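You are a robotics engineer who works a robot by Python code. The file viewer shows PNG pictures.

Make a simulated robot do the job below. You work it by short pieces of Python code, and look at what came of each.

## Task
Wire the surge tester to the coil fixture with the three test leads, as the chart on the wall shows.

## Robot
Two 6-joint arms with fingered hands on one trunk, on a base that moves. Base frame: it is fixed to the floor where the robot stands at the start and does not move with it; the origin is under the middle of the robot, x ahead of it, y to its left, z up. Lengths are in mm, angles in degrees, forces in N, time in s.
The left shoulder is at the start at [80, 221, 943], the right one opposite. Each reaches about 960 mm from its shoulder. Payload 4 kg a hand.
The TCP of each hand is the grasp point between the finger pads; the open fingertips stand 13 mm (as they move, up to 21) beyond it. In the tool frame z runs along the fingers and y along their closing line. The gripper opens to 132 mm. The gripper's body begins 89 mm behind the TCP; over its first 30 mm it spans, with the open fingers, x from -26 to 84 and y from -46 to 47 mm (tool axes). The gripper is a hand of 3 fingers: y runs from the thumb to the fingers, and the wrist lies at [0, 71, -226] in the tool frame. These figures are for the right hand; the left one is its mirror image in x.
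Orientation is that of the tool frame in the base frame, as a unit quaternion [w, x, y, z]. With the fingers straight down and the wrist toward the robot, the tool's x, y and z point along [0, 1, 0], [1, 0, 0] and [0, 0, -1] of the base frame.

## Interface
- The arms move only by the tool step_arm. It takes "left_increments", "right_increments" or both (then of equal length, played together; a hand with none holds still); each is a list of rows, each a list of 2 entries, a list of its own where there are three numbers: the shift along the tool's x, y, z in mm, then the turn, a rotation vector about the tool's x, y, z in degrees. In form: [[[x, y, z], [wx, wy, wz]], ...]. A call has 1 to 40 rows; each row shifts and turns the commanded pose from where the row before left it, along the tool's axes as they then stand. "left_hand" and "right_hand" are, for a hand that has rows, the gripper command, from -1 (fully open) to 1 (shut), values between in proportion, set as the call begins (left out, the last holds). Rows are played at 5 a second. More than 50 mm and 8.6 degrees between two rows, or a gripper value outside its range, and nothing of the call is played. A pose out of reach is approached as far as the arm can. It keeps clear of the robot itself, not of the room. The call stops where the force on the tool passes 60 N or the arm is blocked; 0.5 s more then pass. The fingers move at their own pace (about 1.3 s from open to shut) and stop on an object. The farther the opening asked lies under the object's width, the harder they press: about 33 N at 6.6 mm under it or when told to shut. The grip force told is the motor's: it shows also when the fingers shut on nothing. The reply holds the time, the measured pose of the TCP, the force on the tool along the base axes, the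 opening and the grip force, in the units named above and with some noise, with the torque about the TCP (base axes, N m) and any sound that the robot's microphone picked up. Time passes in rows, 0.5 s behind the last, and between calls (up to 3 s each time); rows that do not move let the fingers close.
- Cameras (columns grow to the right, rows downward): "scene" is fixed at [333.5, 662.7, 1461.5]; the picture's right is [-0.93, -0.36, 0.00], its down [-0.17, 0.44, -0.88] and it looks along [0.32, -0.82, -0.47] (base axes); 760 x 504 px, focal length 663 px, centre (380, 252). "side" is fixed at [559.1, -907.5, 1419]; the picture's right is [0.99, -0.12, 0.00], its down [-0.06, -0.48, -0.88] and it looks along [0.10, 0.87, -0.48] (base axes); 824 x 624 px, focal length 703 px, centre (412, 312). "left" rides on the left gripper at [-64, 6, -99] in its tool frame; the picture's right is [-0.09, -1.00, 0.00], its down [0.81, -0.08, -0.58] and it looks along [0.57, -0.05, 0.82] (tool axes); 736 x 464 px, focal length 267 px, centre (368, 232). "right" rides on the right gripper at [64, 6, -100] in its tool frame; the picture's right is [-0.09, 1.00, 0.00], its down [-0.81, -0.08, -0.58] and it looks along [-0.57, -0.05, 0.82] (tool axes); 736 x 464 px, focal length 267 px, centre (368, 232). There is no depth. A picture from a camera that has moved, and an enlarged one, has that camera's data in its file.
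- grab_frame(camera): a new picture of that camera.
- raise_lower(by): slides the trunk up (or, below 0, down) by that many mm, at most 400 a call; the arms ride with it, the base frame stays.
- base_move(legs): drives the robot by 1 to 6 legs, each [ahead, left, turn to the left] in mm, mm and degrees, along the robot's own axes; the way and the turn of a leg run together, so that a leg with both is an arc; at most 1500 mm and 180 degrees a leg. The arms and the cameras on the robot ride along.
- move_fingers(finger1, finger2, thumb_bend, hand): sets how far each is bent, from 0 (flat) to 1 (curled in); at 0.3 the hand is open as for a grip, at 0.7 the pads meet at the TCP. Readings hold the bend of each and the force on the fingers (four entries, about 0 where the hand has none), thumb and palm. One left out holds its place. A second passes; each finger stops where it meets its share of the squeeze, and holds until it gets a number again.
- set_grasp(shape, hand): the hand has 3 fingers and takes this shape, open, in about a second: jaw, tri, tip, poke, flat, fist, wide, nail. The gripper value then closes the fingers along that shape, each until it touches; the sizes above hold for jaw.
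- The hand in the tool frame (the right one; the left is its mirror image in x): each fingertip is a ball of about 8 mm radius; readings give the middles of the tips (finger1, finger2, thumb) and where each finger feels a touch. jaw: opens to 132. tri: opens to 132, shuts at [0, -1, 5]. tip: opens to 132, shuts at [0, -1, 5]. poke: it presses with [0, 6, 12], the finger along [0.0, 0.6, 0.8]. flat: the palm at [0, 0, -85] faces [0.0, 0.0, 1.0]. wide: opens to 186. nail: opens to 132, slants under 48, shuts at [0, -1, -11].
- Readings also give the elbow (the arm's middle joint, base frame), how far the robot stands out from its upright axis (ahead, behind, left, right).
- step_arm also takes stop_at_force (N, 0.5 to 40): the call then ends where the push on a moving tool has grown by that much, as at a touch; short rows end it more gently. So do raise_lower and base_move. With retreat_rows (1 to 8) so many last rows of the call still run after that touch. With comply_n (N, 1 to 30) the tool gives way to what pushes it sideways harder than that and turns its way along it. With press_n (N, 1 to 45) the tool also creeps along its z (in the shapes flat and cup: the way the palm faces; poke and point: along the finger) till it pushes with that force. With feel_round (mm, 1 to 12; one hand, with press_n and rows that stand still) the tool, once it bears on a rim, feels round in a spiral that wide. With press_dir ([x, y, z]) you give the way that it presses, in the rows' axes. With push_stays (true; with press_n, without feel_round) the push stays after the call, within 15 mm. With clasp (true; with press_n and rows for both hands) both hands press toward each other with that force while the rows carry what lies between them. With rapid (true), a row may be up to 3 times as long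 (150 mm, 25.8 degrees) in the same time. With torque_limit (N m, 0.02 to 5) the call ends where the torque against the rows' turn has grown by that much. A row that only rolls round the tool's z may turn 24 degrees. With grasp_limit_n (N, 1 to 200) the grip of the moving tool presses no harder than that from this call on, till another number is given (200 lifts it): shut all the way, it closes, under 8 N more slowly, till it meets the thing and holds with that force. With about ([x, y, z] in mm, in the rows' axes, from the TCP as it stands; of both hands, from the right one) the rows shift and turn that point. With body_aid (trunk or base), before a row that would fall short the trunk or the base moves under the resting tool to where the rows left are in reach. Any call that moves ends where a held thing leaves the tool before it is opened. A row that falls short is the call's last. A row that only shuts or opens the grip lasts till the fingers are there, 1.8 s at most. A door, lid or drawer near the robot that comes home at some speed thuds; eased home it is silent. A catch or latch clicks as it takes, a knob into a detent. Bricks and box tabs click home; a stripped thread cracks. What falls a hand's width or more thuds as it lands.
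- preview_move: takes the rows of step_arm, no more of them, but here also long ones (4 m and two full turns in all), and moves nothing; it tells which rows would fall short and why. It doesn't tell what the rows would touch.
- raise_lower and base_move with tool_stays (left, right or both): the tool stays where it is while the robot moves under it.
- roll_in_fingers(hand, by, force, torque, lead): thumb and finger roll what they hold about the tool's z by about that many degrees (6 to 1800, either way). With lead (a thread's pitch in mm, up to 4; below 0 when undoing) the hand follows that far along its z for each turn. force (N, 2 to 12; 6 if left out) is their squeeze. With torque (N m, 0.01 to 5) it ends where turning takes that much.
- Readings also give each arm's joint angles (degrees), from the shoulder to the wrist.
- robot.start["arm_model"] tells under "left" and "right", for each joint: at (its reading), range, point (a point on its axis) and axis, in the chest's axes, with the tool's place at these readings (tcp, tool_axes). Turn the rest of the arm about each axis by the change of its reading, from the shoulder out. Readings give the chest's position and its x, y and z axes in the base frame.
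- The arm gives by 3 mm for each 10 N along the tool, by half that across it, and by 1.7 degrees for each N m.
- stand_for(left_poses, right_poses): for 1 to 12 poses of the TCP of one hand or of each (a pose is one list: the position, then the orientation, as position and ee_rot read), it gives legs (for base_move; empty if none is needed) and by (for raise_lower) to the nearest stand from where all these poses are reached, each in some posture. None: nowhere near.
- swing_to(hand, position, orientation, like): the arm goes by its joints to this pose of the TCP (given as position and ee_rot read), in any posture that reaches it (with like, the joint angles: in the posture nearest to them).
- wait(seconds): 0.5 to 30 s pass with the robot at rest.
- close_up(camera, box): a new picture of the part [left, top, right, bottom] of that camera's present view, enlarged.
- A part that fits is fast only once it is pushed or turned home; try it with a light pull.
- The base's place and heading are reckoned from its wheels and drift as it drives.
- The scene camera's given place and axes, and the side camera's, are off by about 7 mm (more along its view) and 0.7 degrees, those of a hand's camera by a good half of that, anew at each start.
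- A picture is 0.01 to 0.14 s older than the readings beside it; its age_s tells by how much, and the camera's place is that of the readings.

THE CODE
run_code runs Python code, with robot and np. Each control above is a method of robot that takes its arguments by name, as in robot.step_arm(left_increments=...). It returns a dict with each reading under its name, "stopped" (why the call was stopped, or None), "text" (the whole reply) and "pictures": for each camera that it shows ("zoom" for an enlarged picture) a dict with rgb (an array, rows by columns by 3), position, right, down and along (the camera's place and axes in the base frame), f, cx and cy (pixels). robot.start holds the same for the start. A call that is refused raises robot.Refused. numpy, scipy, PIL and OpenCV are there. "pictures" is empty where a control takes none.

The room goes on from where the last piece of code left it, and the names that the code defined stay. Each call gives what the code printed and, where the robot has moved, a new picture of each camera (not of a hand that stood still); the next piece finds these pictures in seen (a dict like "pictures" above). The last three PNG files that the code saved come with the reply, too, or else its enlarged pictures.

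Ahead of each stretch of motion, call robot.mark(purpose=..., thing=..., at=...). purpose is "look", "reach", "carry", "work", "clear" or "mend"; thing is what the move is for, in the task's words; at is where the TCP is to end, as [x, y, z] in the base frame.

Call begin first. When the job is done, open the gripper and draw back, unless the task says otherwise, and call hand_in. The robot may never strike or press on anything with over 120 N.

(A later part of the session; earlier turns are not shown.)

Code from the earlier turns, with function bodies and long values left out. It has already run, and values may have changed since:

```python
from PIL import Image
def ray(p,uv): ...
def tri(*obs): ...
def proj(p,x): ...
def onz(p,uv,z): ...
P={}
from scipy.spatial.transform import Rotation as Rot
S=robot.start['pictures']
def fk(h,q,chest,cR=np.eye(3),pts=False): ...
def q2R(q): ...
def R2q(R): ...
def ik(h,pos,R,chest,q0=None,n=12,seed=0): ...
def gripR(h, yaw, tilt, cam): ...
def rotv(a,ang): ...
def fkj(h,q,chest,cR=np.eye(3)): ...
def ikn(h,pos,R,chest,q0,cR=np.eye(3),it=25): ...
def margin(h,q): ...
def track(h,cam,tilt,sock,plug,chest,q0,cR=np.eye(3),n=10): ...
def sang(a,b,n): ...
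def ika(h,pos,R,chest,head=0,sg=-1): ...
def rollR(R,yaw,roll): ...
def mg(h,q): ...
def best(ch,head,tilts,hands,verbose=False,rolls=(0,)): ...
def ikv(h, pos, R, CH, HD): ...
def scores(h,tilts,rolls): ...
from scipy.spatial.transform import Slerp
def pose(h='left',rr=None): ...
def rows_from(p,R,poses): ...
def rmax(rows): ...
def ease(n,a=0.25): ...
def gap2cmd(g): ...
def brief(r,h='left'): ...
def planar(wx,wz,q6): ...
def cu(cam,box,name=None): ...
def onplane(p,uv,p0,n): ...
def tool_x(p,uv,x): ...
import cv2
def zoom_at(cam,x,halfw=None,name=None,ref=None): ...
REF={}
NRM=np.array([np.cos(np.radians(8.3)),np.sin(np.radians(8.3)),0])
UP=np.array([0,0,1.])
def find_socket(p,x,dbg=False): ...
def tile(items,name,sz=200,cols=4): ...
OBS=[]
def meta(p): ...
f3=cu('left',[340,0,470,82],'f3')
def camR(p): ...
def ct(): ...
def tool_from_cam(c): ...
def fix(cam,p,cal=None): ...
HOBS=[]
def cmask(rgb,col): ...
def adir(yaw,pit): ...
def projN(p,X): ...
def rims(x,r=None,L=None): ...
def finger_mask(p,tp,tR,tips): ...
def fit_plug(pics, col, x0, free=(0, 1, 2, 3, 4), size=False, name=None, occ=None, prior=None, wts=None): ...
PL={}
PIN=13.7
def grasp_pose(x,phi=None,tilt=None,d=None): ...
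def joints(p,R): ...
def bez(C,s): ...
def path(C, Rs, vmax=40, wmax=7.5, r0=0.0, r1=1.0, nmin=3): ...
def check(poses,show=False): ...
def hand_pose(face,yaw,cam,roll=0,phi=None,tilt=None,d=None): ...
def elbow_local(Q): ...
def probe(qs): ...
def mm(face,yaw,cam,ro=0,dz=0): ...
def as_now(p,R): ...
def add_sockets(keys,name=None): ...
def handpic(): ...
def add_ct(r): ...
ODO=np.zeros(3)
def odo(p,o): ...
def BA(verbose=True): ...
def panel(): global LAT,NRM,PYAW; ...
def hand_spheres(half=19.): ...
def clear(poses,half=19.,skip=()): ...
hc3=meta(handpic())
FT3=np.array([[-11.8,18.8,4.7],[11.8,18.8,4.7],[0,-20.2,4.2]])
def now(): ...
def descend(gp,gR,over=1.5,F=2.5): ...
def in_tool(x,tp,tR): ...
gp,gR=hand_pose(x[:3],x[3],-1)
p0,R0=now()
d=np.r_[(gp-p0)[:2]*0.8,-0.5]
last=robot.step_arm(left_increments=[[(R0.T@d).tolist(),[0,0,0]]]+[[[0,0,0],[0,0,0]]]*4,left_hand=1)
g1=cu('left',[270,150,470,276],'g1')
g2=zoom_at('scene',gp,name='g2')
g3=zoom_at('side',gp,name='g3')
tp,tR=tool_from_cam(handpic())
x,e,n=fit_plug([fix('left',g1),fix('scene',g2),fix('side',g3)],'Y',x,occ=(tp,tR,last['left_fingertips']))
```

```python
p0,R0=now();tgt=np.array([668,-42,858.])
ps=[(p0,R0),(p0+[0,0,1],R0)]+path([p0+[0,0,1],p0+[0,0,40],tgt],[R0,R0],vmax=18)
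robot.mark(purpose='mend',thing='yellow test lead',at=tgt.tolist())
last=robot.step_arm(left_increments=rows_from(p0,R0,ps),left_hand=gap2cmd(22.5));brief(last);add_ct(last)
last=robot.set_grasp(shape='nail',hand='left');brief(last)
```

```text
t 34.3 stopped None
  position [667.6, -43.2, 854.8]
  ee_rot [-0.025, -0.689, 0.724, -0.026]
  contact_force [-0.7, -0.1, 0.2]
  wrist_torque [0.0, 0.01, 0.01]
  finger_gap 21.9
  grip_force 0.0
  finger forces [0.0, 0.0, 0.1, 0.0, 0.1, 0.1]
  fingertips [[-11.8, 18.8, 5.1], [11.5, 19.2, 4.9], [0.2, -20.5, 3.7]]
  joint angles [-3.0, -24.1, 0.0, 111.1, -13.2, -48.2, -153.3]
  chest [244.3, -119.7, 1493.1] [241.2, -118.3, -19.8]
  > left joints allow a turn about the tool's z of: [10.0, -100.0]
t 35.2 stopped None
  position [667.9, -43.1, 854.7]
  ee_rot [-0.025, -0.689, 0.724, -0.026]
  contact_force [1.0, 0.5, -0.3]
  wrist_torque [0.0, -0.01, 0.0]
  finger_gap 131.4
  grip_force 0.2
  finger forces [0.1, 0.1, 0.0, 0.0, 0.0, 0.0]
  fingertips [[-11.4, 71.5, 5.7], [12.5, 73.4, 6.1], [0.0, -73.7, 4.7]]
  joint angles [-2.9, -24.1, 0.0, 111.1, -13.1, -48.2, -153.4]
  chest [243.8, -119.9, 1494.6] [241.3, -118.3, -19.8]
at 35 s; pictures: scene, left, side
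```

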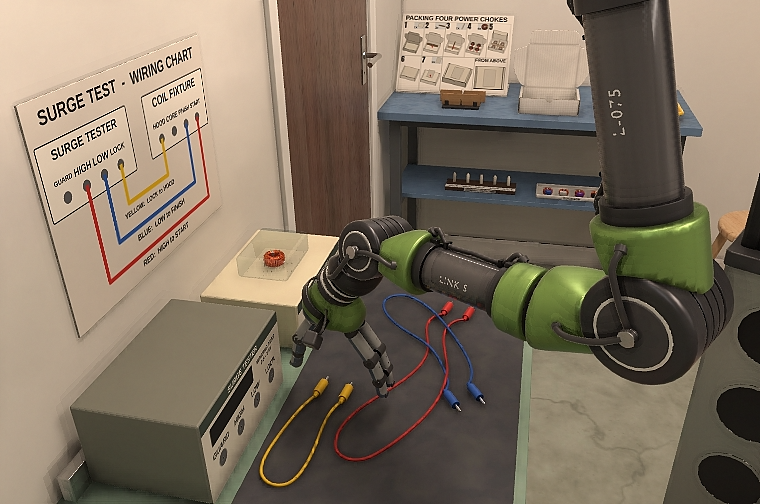

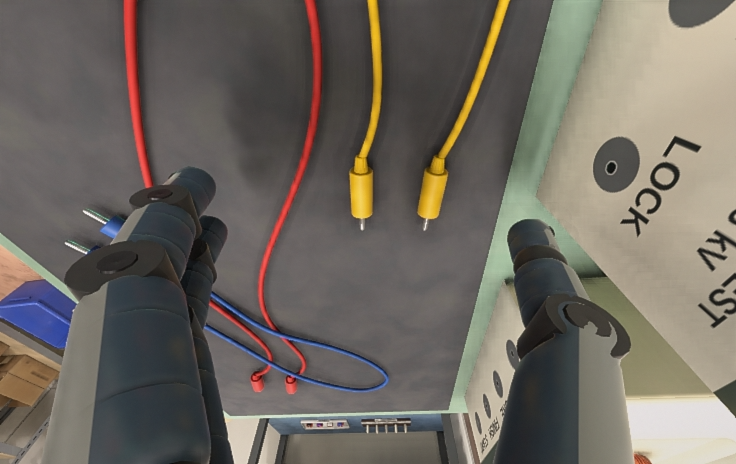

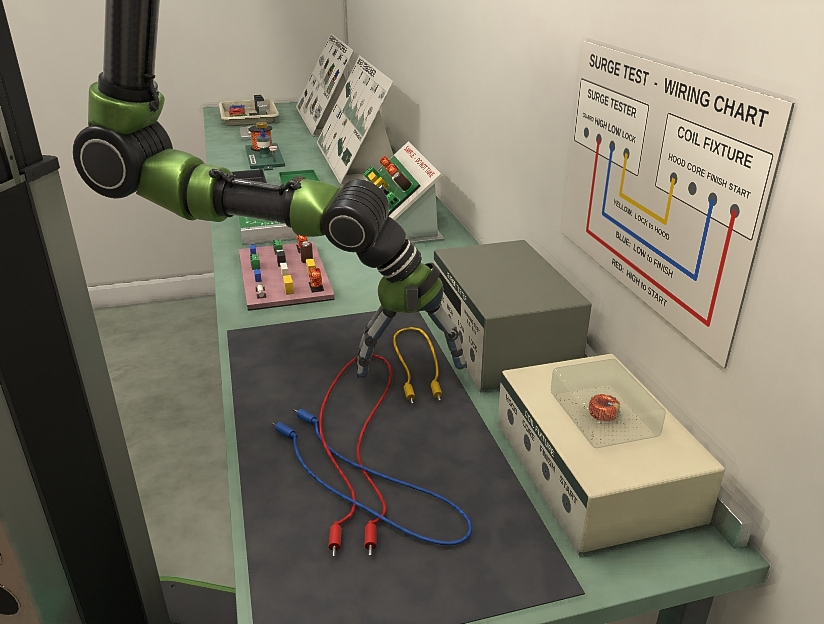

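```python
robot.mark(purpose='mend',thing='yellow test lead',at=last['left_position'])
last=robot.step_arm(left_increments=[[[0,0,0],[0,0,0]]],left_hand=gap2cmd(23));brief(last);add_ct(last);print(last['left_bend'])
c_=np.array(last['left_position'])+[0,0,15]
g1=cu('left',[170,120,570,372],'g1');g2=zoom_at('scene',c_,name='g2');g3=zoom_at('side',c_,name='g3',halfw=52)
tp,tR=tool_from_cam(handpic())
for t in last['left_fingertips']: print(proj(fix('left',g1),tp+tR@t),proj(fix('scene',g2),tp+tR@t),proj(fix('side',g3),tp+tR@t))
```

```text
t 37.6 stopped None
  position [667.9, -43.2, 854.7]
  ee_rot [-0.025, -0.689, 0.724, -0.026]
  contact_force [0.2, 0.2, -0.6]
  wrist_torque [0.0, 0.02, -0.01]
  finger_gap 22.8
  grip_force 0.1
  finger forces [0.0, 0.0, 0.0, 0.0, 0.0, 0.0]
  fingertips [[-11.9, 18.5, -11.1], [12.2, 19.0, -10.8], [-0.1, -18.1, -13.2]]
  joint angles [-2.9, -24.1, 0.0, 111.1, -13.1, -48.2, -153.3]
  chest [243.8, -119.9, 1494.6] [241.3, -118.3, -19.8]
  > left joints allow a turn about the tool's z of: [10.0, -100.0]
[0.69, 0.69, 0.48]
[273.39 181.37] [417.04 344.48] [270.78 310.57]
[272.83 269.77] [463.25 282.16] [275.73 374.32]
[445.53 247.06] [302.7  269.05] [471.93 322.15]
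at 38 s; pictures: scene, left, side, g1.png, g2.png, g3.png
```

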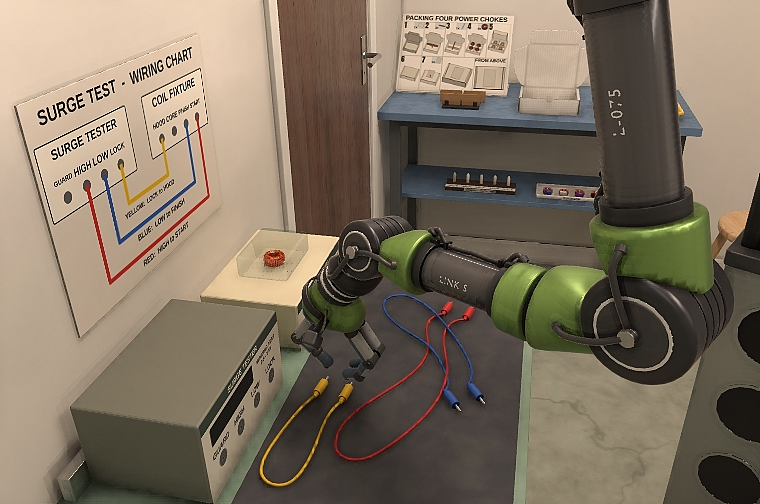

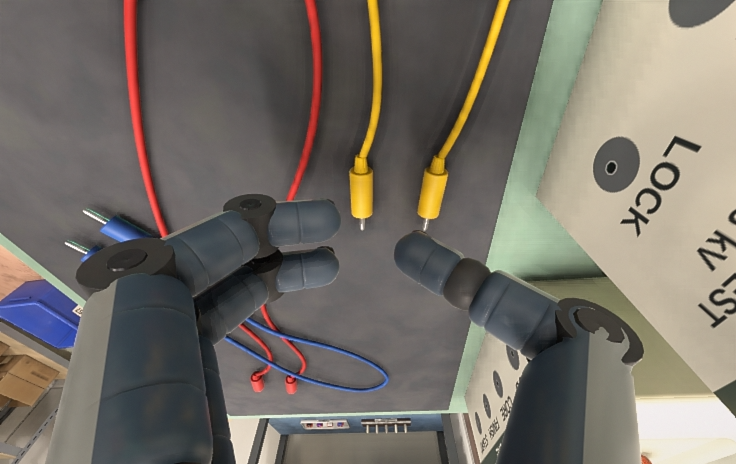

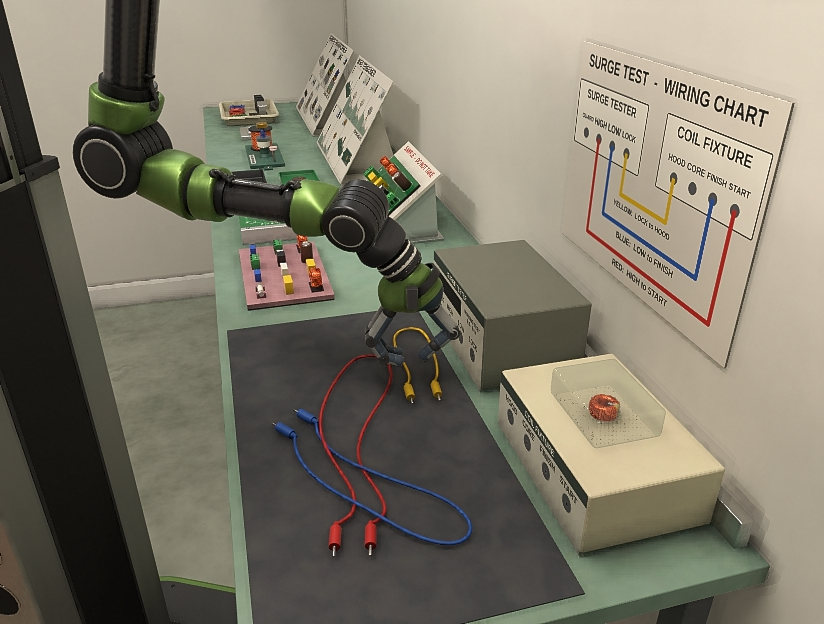

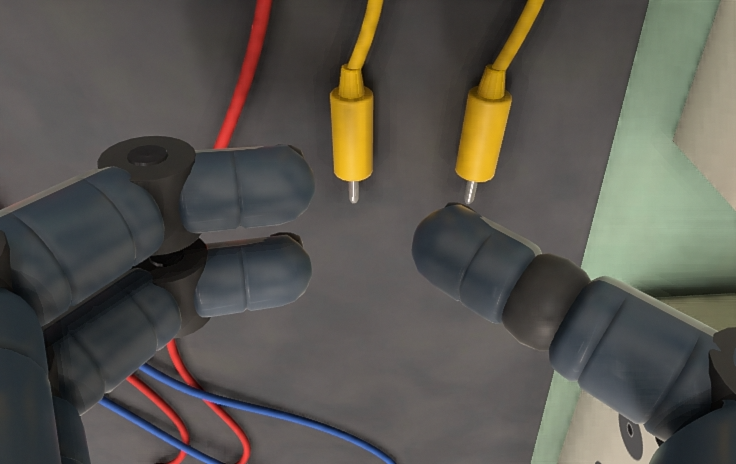

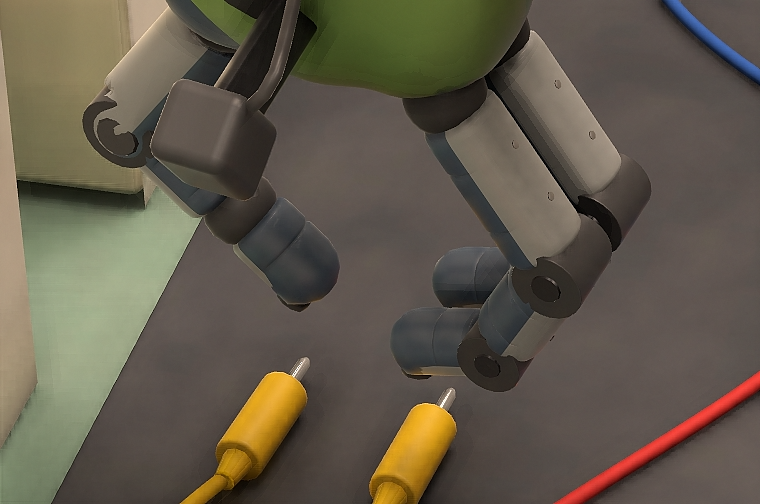

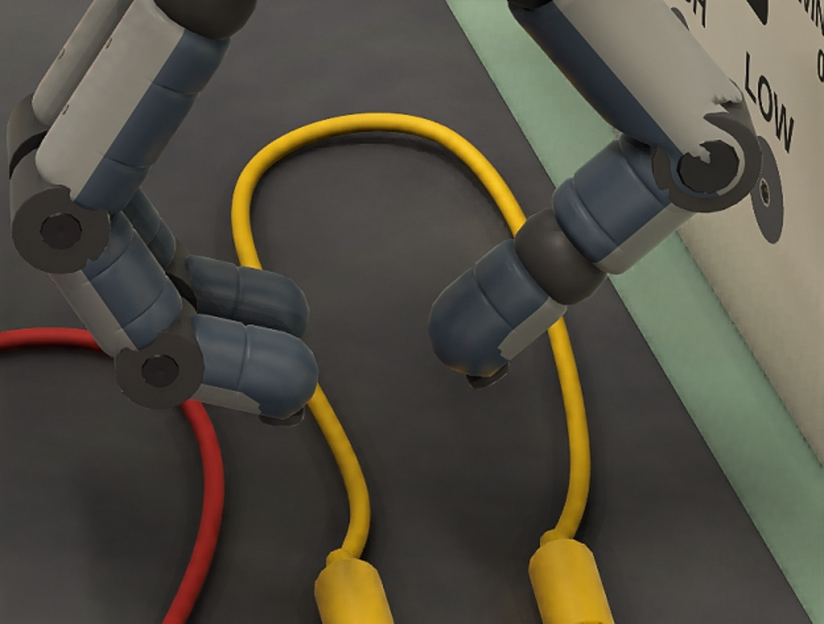

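```python
def tx(cam,p,uv,x): return tR.T@(onplane(fix(cam,p),uv,tp+tR@np.array([x,0,0]),tR[:,0])-tp)
for nm,uv,x in [('f2 ball',(276,377),11.8),('f2 dj',(159,370),22),('f2 mj',(60,231),23.5),('f2 nail',(304,418),11.8),('f2 nail back',(262,420),11.8),('th ball',(476,331),0),('th nail',(468,383),0),('th dj',(561,256),0),('th j',(710,165),11.5),('th j out',(758,165),11.5),('f2 dj out',(115,370),21)]: print(nm,tx('side',g3,uv,x))
for nm,uv,x in [('f1 ball',(423,341),-11.8),('f1 dj',(487,365),-22),('f1 mj',(546,289),-23.5),('f1 nail',(407,376),-11.8),('th ball',(303,268),0),('th nail',(300,311),0),('th j',(117,135),-11.5)]: print(nm,tx('scene',g2,uv,x))
gz=cu('left',[320,140,480,241])
for k in ['Y1','Y2']:
    pics=[fix('left',gz)]+[fix(c,zoom_at(c,[685,-50,808])) for c in ['scene','side']]
    x,e,n=fit_plug(pics,'Y',PL[k],occ=(tp,tR,last['left_fingertips']));print(k,x,e,n);PL[k]=x
g4=zoom_at('side',tp+tR@np.array([0,0,-8]),name='g4',halfw=24)
```

```text
f2 ball [ 11.8   18.94 -10.02]
f2 dj [ 22.    40.54 -18.13]
f2 mj [ 23.5   57.45 -47.88]
f2 nail [11.8  13.93 -1.2 ]
f2 nail back [11.8  21.65 -1.17]
th ball [ -0.   -18.84 -11.36]
th nail [ -0.   -17.35  -0.47]
th dj [ -0.   -34.56 -26.26]
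th j [ 11.5  -60.28 -49.57]
th j out [ 11.5  -69.03 -49.17]
f2 dj out [ 21.    48.44 -17.97]
f1 ball [-11.8   20.14 -12.66]
f1 dj [-22.    42.33 -21.3 ]
f1 mj [-23.5   59.71 -51.34]
f1 nail [-11.8   14.93   0.19]
th ball [ -0.   -18.04 -13.47]
th nail [  0.   -20.22   1.02]
th j [-11.5  -58.58 -51.64]
Y1 [706.91 -63.66 808.15 -86.88  -0.54] 0.21115721538011928 [23, 110, 98]
Y2 [666.14 -65.61 807.94 -87.02  -0.36] 0.2718171404782255 [43, 109, 100]
at 38 s; pictures: g4.png
```

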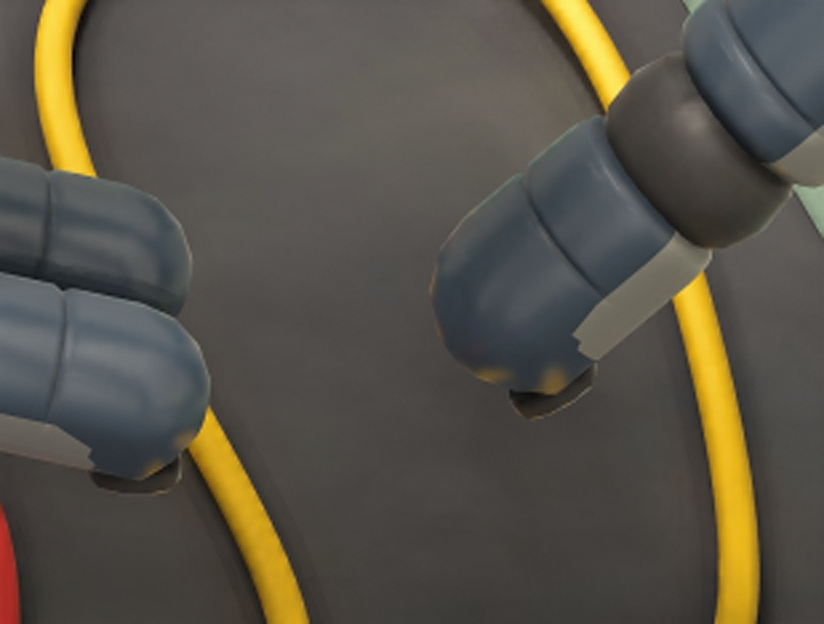

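```python
ZM=801.45
def nail_pose(face,yaw,phi=6.0,tilt=1.5,d=19.2,roll=0):
    a=adir(yaw,0);R=gripR('left',yaw-phi,tilt,-1)
    p=-d*a-R@np.array([15*np.sin(np.radians(phi)),0.9,-7.2]);Q=rotv(a,np.radians(roll))
    return np.array(face,float)+Q@p,Q@R
def hand_spheres(half=19.):
    o=[];sh=half-18.7
    for x,thb in [(-12,0),(12,0),(0,1)]:
        c=[((x,-half,-12.8),9),((x,-34.5-.8*sh,-27),9.5),((x,-59.5-.4*sh,-50.5),11.5),((x,-33,-90),11.5)] if thb else [((x,half,-11),8),((x,41.4+.9*sh,-19.5),9.5),((x,58.5+.5*sh,-49.5),11.5),((x,31,-88),11.5)]
        for (a,ra),(b,rb) in zip(c[:-1],c[1:]):
            for s in np.linspace(0,1,6): o.append(np.r_[np.array(a)+(np.array(b)-a)*s,ra+(rb-ra)*s])
    o+=[[0,y,-120,28] for y in(-18,0,18)]+[[0,20,-150,45],[-66,6,-106,20],[-40,6,-115,18],[0,71,-226,65]]
    return np.array(o,float)
def finger_mask(p,tp,tR,tips):
    m=np.zeros(p['rgb'].shape[:2],np.uint8)
    for t,th in zip(np.array(tips),[0,0,1]):
        sh=abs(t[1])-18.7
        ch_=[(t,9.3),(np.array([t[0],-34.5-.8*sh,-27]),9.7),(np.array([t[0],-59.5-.4*sh,-50.5]),12),(np.array([t[0],-33,-90.]),12)] if th else [(t,8.3),(np.array([t[0],41.4+.9*sh,-19.5]),10.5),(np.array([t[0],58.5+.5*sh,-49.5]),12.5),(np.array([t[0],31,-88.]),12)]
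        for (a,ra),(b,rb) in zip(ch_[:-1],ch_[1:]):
            for s in np.linspace(0,1,10):
                w=tp+tR@(a+(b-a)*s);z=(w-p['position'])@p['along']
                if z>15:
                    u=proj(p,w)
                    if np.abs(u).max()<2e4: cv2.circle(m,(int(u[0]),int(u[1])),int((ra+(rb-ra)*s+.7)*p['f']/z),1,-1)
    return m>0
def look(col,x0,name='v',hw=None,**kw):
    global tp,tR
    hp=handpic();tp,tR=tool_from_cam(hp);c=np.array(x0[:3])-6*adir(x0[3],x0[4])
    pics=[fix('left',zoom_at('left',c,halfw=hw or 115,ref=fix('left',hp)))]+[fix(cam,zoom_at(cam,c,ref=fix(cam,S[cam]))) for cam in ['scene','side']]
    x,e,n=fit_plug(pics,col,x0,occ=(tp,tR,last['left_fingertips']),name=name,**kw);f,a=in_tool(x,tp,tR)
    print('plug',x,'res %.2f'%e,n,'| in tool: face',f,'yaw %.1f pitch %.1f'%(np.degrees(np.arctan2(-a[1],a[0])),np.degrees(np.arcsin(a[2]))));return x,pics
gp,gR=nail_pose(np.r_[PL['Y2'][:2],ZM+6.5],PL['Y2'][3]);p0,R0=now();pre=gp+[0,0,4]
poses=path([p0,np.r_[pre[:2],p0[2]-12],pre+[0,0,12],pre],[R0,gR],vmax=14,r1=.6);check(poses);clear(poses)
robot.mark(purpose='reach',thing='yellow test lead',at=gp.tolist())
last=robot.step_arm(left_increments=rows_from(p0,R0,poses));brief(last);add_ct(last);print(now()[0],pre)
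x,pics=look('Y',PL['Y2'])
```

```text
n 5 margin 20 max step [1. 1. 2. 2. 2. 2.] end [  -6.  -22.  101.  -19.  -43. -147.] min|q6| 43
clearance {'mat': (6.7, 4), 'tester': (32.0, 0), 'fixture': (88.5, 3), 'hood': (151.3, 2)}
t 39.1 stopped None
  position [666.8, -45.1, 805.5]
  ee_rot [-0.013, -0.69, 0.724, -0.01]
  contact_force [-0.2, -0.9, -0.4]
  wrist_torque [-0.02, -0.01, 0.0]
  finger_gap 22.2
  grip_force 0.1
  finger forces [0.1, 0.0, 0.1, 0.0, 0.0, 0.0]
  fingertips [[-12.4, 20.7, -10.2], [11.8, 19.9, -9.8], [-0.1, -20.1, -11.9]]
  joint angles [-5.8, -21.9, 0.0, 101.4, -19.3, -42.9, -146.7]
  chest [244.0, -120.0, 1494.6] [241.3, -118.3, -19.8]
  > left joints allow a turn about the tool's z of: [10.0, -120.0]
[666.07 -45.42 805.77] [666.11 -45.11 804.71]
plug [665.65 -65.73 808.4  -87.01  -0.32] res 0.22 [109, 93, 86] | in tool: face [20.01 -1.29 -1.74] yaw 5.8 pitch 2.1
at 39 s; pictures: scene, left, side, v.png
```

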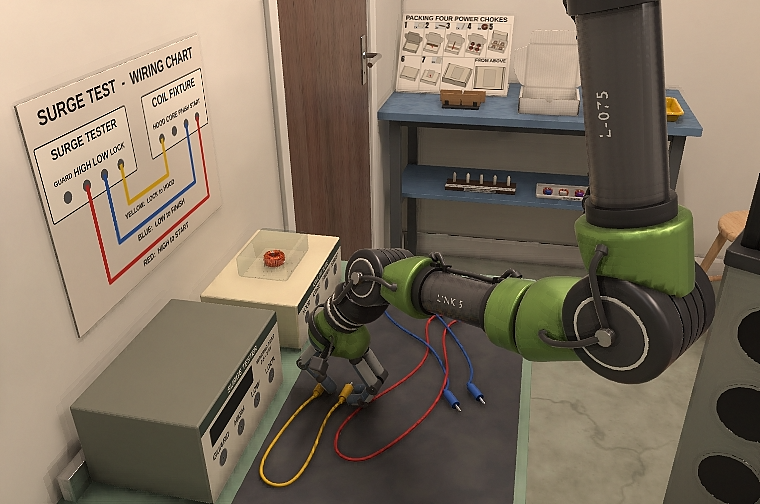

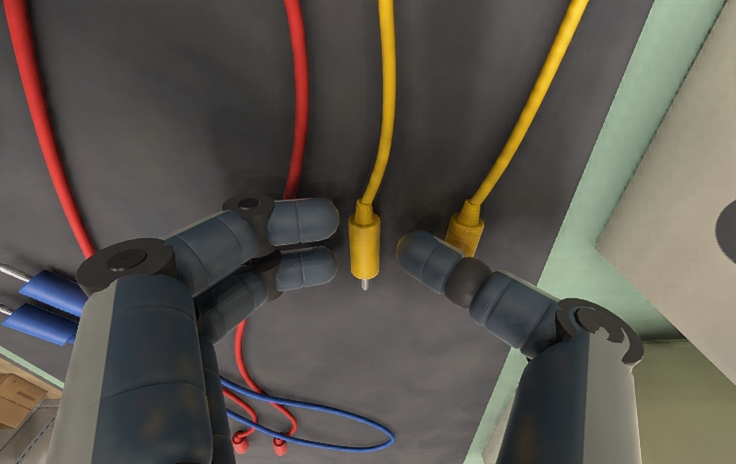

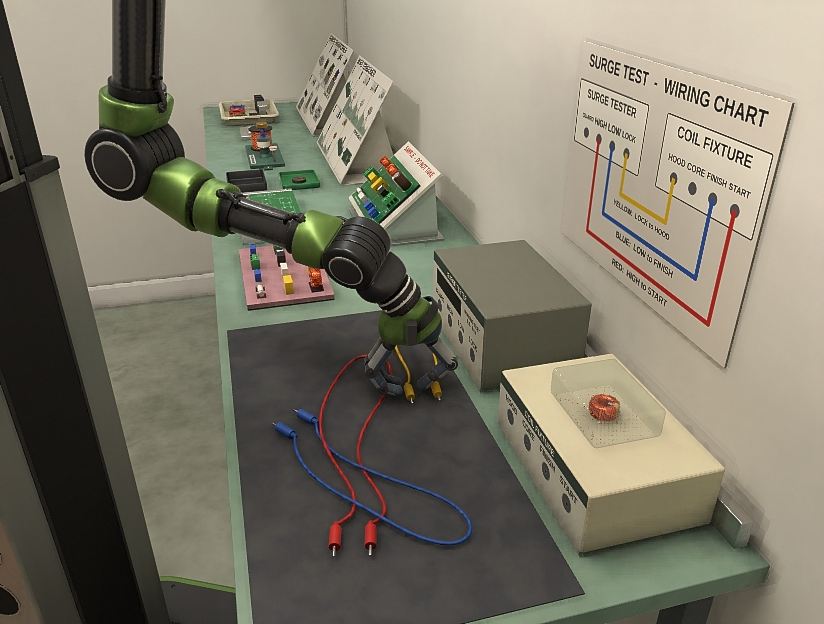

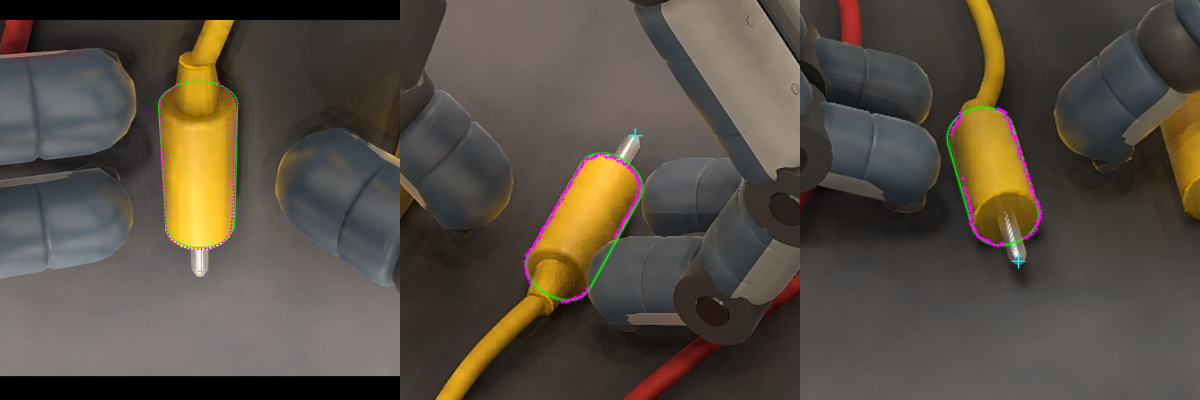

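```python
Z0=[[0,0,0],[0,0,0]]
robot.mark(purpose='reach',thing='yellow test lead',at=gp.tolist())
last=robot.step_arm(left_increments=[Z0]*3,press_n=3);brief(last)
last=robot.step_arm(left_increments=[Z0]*3,left_hand=1,grasp_limit_n=5,press_n=3);brief(last);add_ct(last);print(now()[0])
x,pics=look('Y',x)
g3=zoom_at('side',x[:3]+[0,15,5],name='g3',halfw=30)
```

```text
t 40.3 stopped None
  position [665.4, -45.0, 803.0]
  ee_rot [-0.013, -0.69, 0.724, -0.01]
  contact_force [0.6, -0.3, -0.5]
  wrist_torque [0.03, -0.01, -0.02]
  finger_gap 22.2
  grip_force 0.1
  finger forces [0.0, 0.0, 0.0, 0.1, 0.0, 0.0]
  fingertips [[-12.4, 20.7, -10.2], [11.8, 19.9, -9.8], [-0.1, -20.1, -11.9]]
  joint angles [-5.8, -21.7, 0.0, 100.7, -19.5, -42.4, -146.4]
  chest [243.8, -119.9, 1494.6] [241.2, -118.3, -19.8]
  > left joints allow a turn about the tool's z of: [10.0, -120.0]
t 42.5 stopped None
  position [665.6, -45.6, 800.7]
  ee_rot [-0.012, -0.69, 0.724, -0.011]
  contact_force [-0.3, -0.2, 3.1]
  wrist_torque [-0.03, -0.02, 0.01]
  finger_gap 6.9
  grip_force 4.8
  finger forces [2.6, 3.0, 0.0, 0.0, 6.0, 0.0]
  fingertips [[-13.0, 12.8, -11.1], [12.6, 11.1, -10.7], [0.3, -12.0, -13.8]]
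  joint angles [-5.8, -21.7, 0.0, 100.4, -19.6, -42.2, -146.3]
  chest [243.5, -120.0, 1494.6] [241.3, -118.3, -19.8]
  > left joints allow a turn about the tool's z of: [10.0, -120.0]
[665.58 -45.44 801.19]
plug [667.45 -65.6  808.06 -87.04  -0.11] res 0.18 [48, 37, 56] | in tool: face [20.41 -2.87 -5.7 ] yaw 5.8 pitch 2.0
at 43 s; pictures: scene, left, side, v.png, g3.png
```

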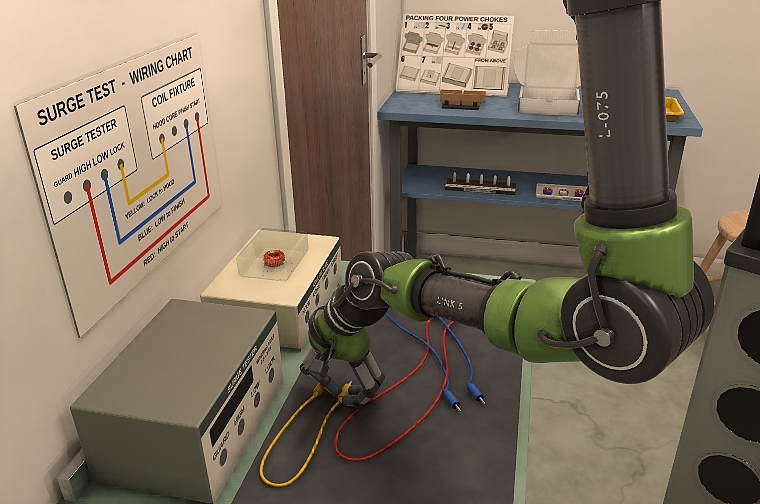

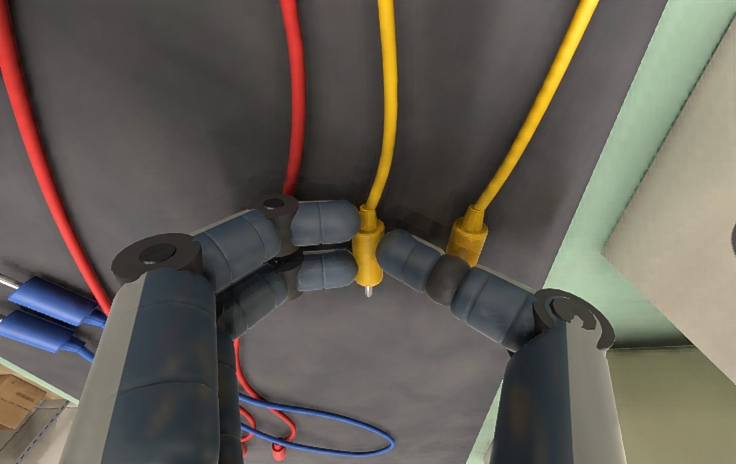

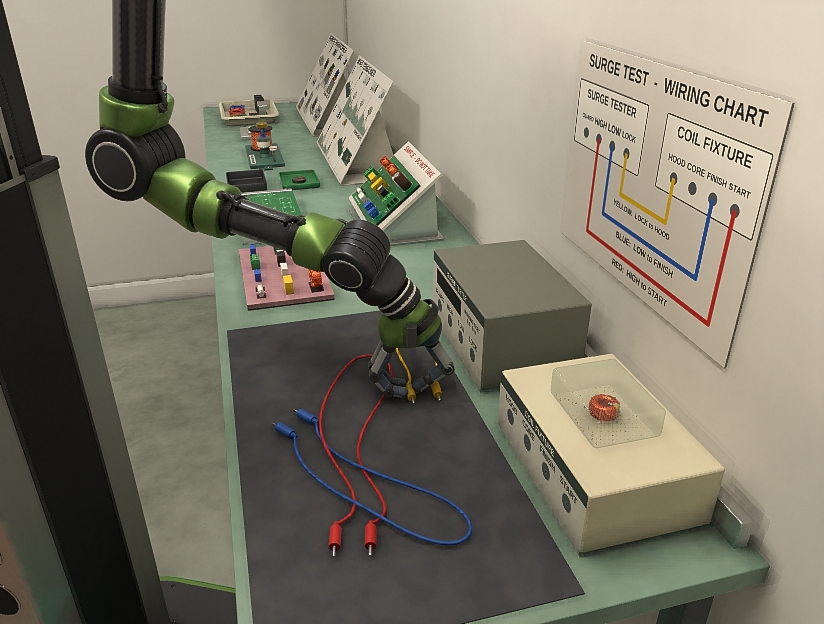

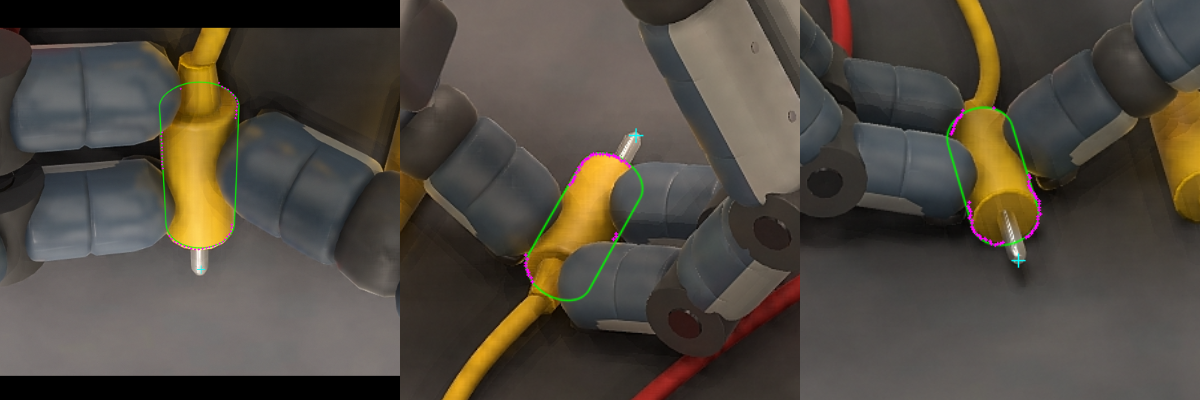

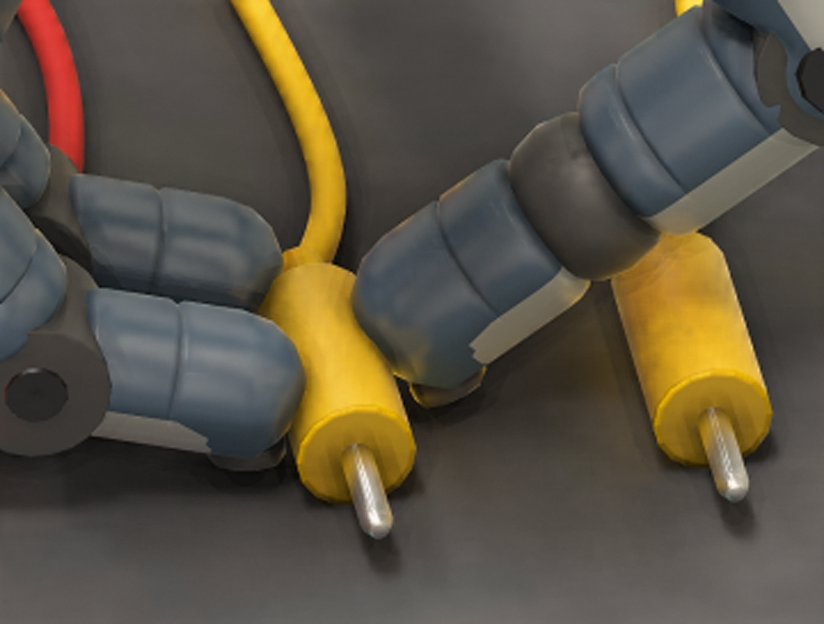

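```python
robot.mark(purpose='carry',thing='yellow test lead',at=(P['LOCK']-21*NRM-[0,0,7]).tolist())
p0,R0=now()
last=robot.step_arm(left_increments=rows_from(p0,R0,[(p0+[0,0,4],R0),(p0+[0,0,10],R0)]));brief(last);add_ct(last)
x0=x.copy();x0[2]+=now()[0][2]-p0[2]
x,pics=look('Y',x0)
g3=zoom_at('side',x[:3]+[0,15,5],name='g3',halfw=30)
```

```text
t 43.4 stopped None
  position [664.3, -44.6, 809.2]
  ee_rot [-0.013, -0.69, 0.724, -0.01]
  contact_force [0.3, -0.2, 0.3]
  wrist_torque [-0.03, 0.02, -0.02]
  finger_gap 6.9
  grip_force 4.4
  finger forces [2.8, 2.3, 0.1, 0.0, 5.0, 0.0]
  fingertips [[-13.0, 12.8, -11.1], [12.6, 11.1, -10.7], [0.3, -12.0, -13.8]]
  joint angles [-5.7, -22.2, 0.0, 102.3, -18.9, -43.5, -147.2]
  chest [243.7, -119.9, 1494.6] [241.3, -118.3, -19.8]
  > left joints allow a turn about the tool's z of: [10.0, -120.0]
plug [667.26 -64.58 815.62 -86.11  -3.02] res 0.12 [42, 33, 49] | in tool: face [18.99 -3.5  -6.56] yaw 6.7 pitch 4.9
at 43 s; pictures: scene, left, side, v.png, g3.png
```

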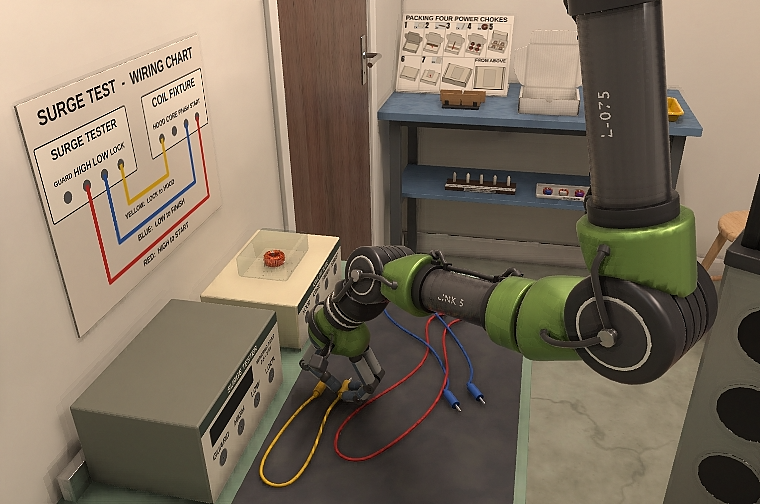

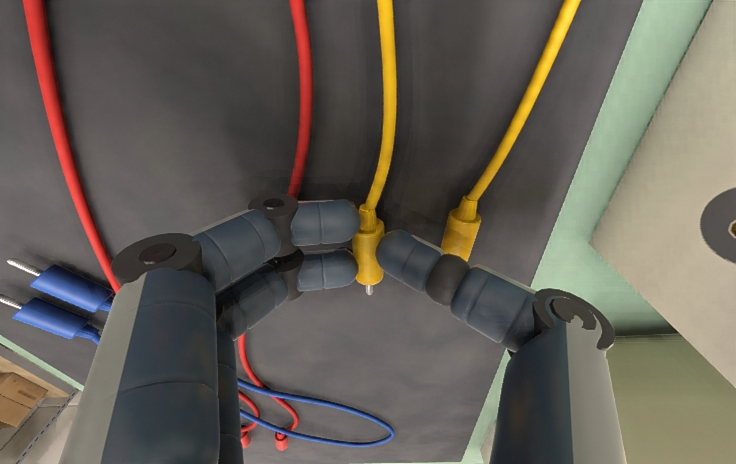

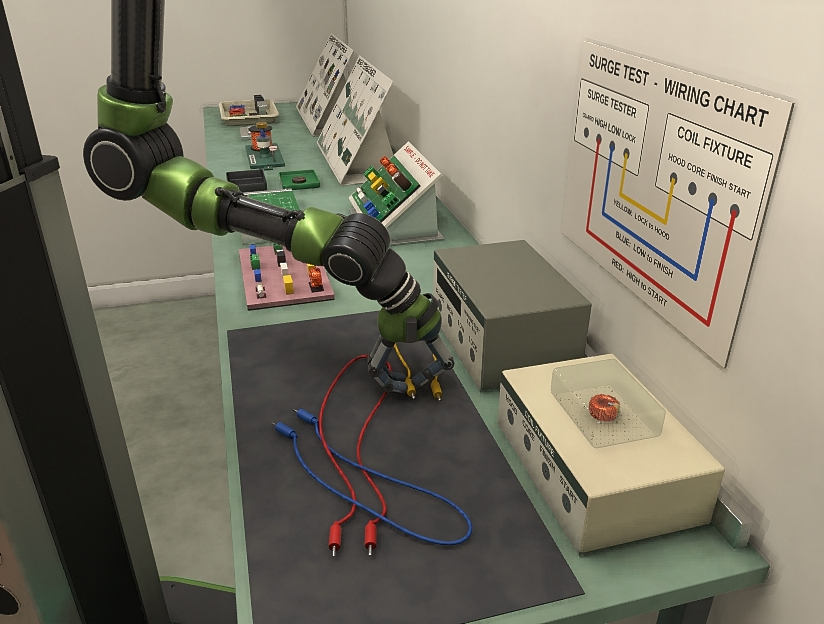

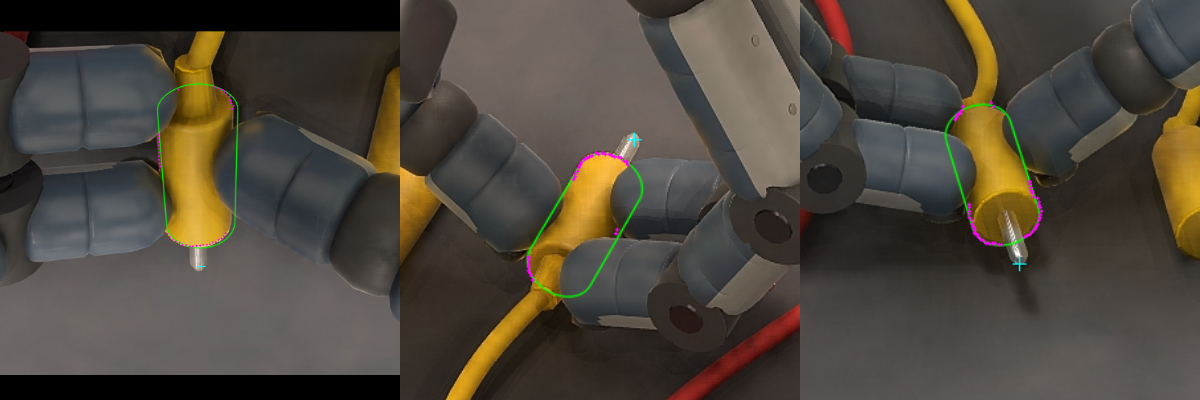

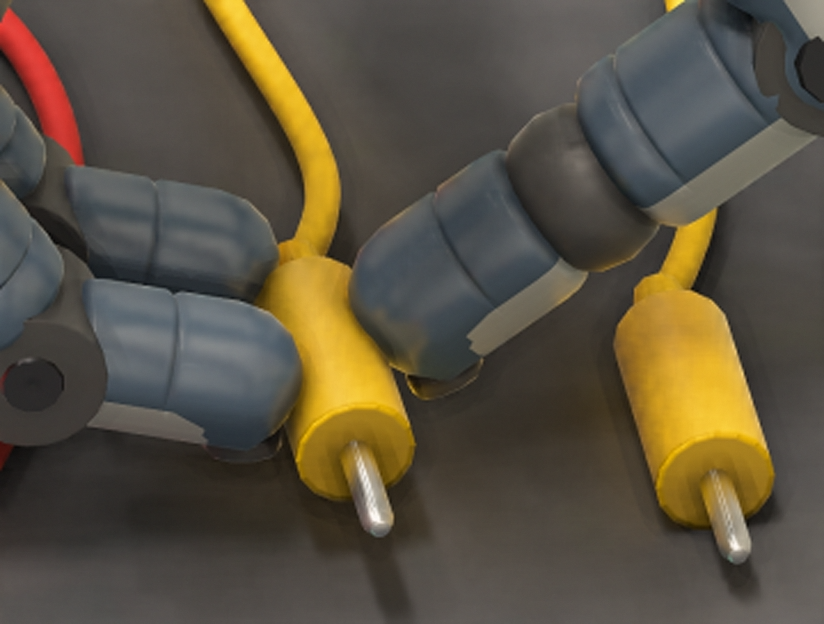

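```python
panel();print(PYAW)
def tool_for(face_w,yaw_w,fT,yawT,pitT,roll=0,pit_w=0):
    # tool pose that puts the held plug (face fT, direction yawT/pitT in the tool) at face_w, level along yaw_w
    y,p=np.radians([yawT,pitT]);aT=np.array([np.cos(y)*np.cos(p),-np.sin(y)*np.cos(p),np.sin(p)])
    dT=np.array([0,0,1.])-aT[2]*aT;dT/=np.linalg.norm(dT);aW=adir(yaw_w,pit_w);dW=-UP+aW[2]*aW;dW/=np.linalg.norm(dW);dW=rotv(aW,np.radians(roll))@dW
    R=np.c_[aW,dW,np.cross(aW,dW)]@np.c_[aT,dT,np.cross(aT,dT)].T
    return np.array(face_w)-R@np.array(fT),R
IH=[np.array([20.0,-3.1,-6.0]),6.2,2.6]
ip,iR=tool_for(P['LOCK']-(PIN+5)*NRM,PYAW,*IH);p0,R0=now()
poses=path([p0,p0+[0,0,28],ip-45*NRM+[0,0,3],ip-22*NRM,ip],[R0,iR],vmax=14,wmax=7,r0=0.08,r1=0.85);check(poses);clear(poses,13)
clear([tool_for(P['LOCK'],PYAW,*IH)],13)
rows=rows_from(p0,R0,poses);print(rmax(rows),robot.preview_move(left_increments=rows)['text'])
hA=cu('left',[320,190,420,300])
robot.mark(purpose='carry',thing='yellow test lead',at=ip.tolist())
last=robot.step_arm(left_increments=rows);brief(last);add_ct(last);print(now()[0],ip)
hB=cu('left',[320,190,420,300]);Image.fromarray(np.hstack([hA['rgb'][:,160:580],hB['rgb'][:,160:580]])).save('cmp.png')
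x,pics=look('Y',np.r_[P['LOCK']-(PIN+5)*NRM,PYAW,0])
```

```text
8.18607562549223
n 20 margin 12 max step [1. 2. 2. 4. 4. 8.] end [  -5.   -2.   88.  -37. -102.  -65.] min|q6| 44
clearance {'mat': (13.3, 0), 'tester': (20.6, 19), 'fixture': (55.3, 19), 'hood': (116.5, 19)}
clearance {'mat': (36.4, 0), 'tester': (1.9, 0), 'fixture': (48.5, 0), 'hood': (108.6, 0)}
(np.float64(7.384819443379114), np.float64(6.273682253803132)) every row is in reach
left fingertips at the last pose, as now bent (base frame): [[718.0, -34.0, 847.0], [742.0, -32.0, 848.0], [729.0, -10.0, 850.0]]
t 47.7 stopped None
  position [729.2, -21.2, 837.2]
  ee_rot [-0.005, 1.0, 0.017, 0.022]
  contact_force [-0.8, 0.1, 0.0]
  wrist_torque [0.01, 0.0, 0.02]
  finger_gap 6.6
  grip_force 5.0
  finger forces [2.9, 1.9, 0.0, 0.0, 4.5, 0.0]
  fingertips [[-12.1, 11.0, -11.4], [12.6, 11.1, -10.7], [-0.1, -12.2, -12.2]]
  joint angles [-5.8, -2.2, 0.0, 89.4, -37.5, -103.3, -65.0]
  chest [244.8, -118.0, 1493.3] [241.3, -118.3, -19.8]
  > left joints allow a turn about the tool's z of: [100.0, -20.0]
[729.27 -21.97 836.62] [728.81 -21.38 834.67]
plug [749.98 -18.89 839.46   7.23  -7.82] res 0.08 [39, 22, 0] | in tool: face [20.9  -3.12 -2.44] yaw 5.1 pitch 10.4
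at 48 s; pictures: scene, left, side, cmp.png, v.png
```

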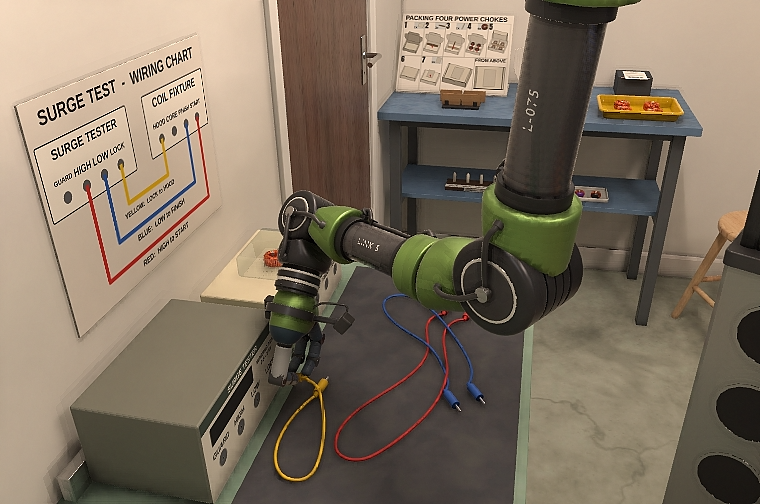

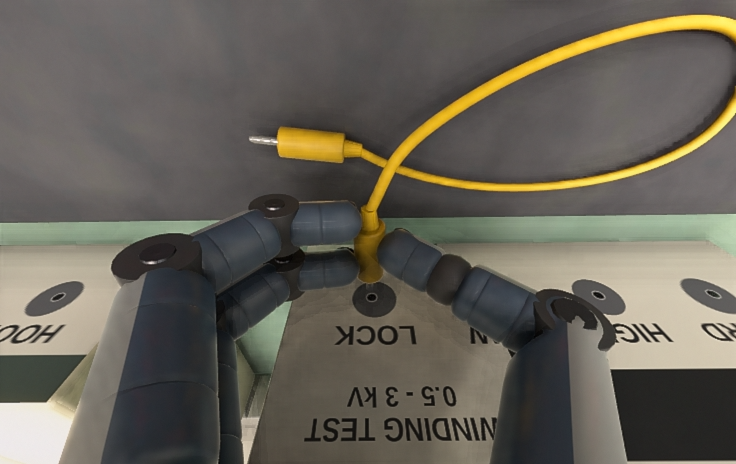

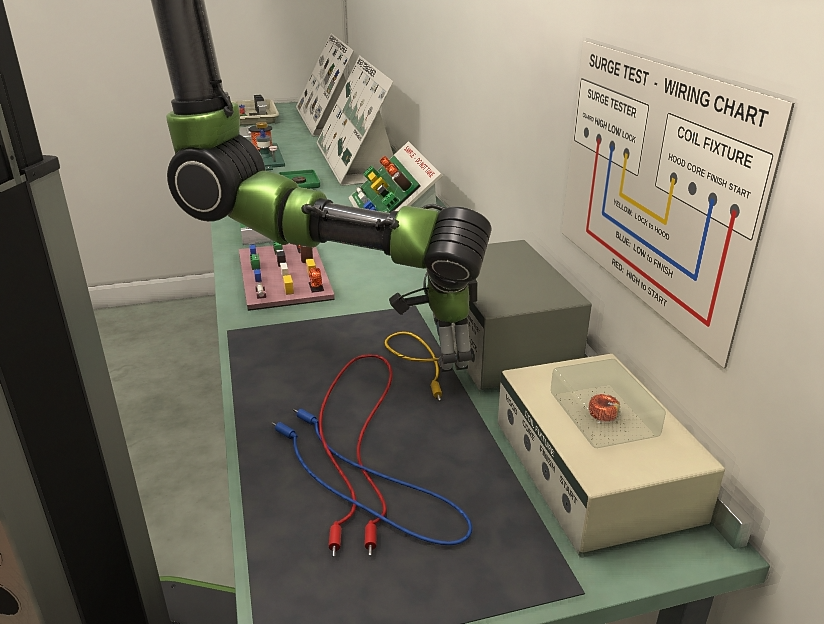

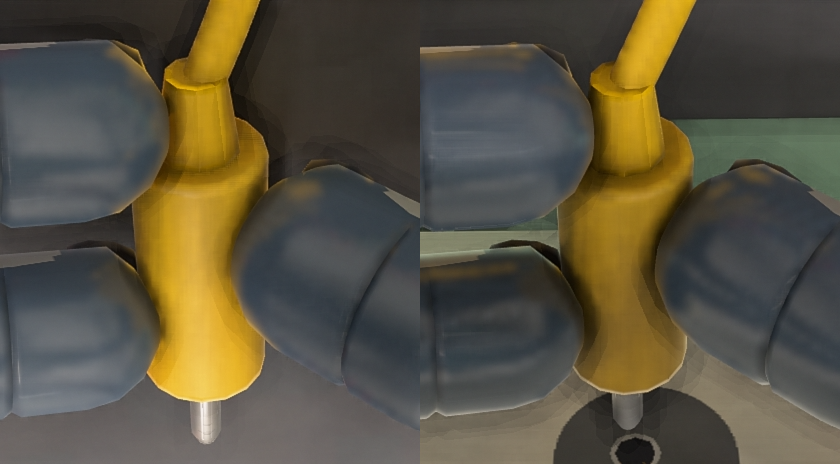

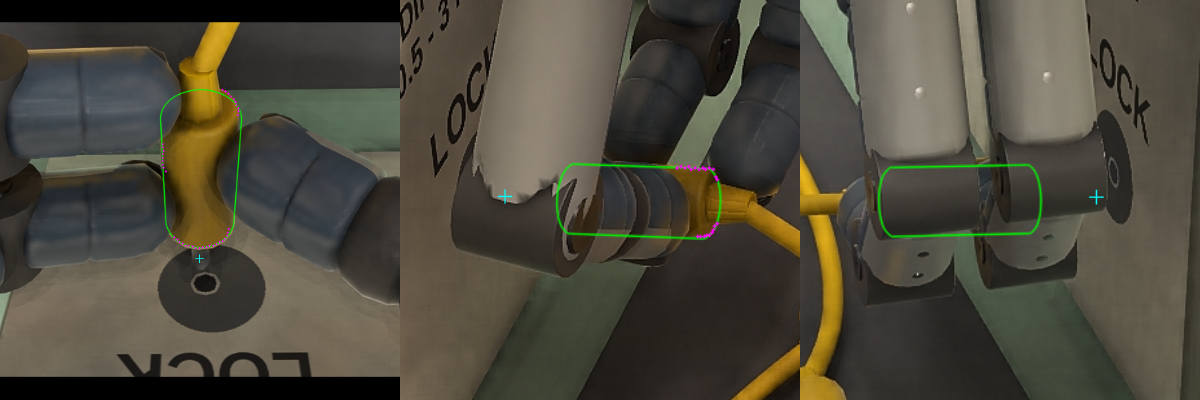

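```python
u1=cu('left',[310,195,440,320],'u1')
u2=zoom_at('scene',x[:3]-30*NRM,halfw=24,name='u2',ref=fix('scene',S['scene']))
print(find_socket(fix('left',u1),P['LOCK']),proj(fix('left',u1),P['LOCK']))
# length to the end of the strain relief, from the earlier picture of the red plug
for uv in [(360,337)]:
    print(onz(odo(dict(fix('left',f3),old=True),ODO),uv,807.9),onz(odo(dict(fix('left',f3),old=True),ODO),(247,50),807.9))
u3=zoom_at('side',x[:3]-10*NRM,halfw=30,name='u3',ref=fix('side',S['side']))
```

```text
[355.8  378.96] [360.02 384.25]
[ 589.63 -303.53  807.9 ] [ 584.52 -353.11  807.9 ]
at 48 s; pictures: u1.png, u2.png, u3.png
```

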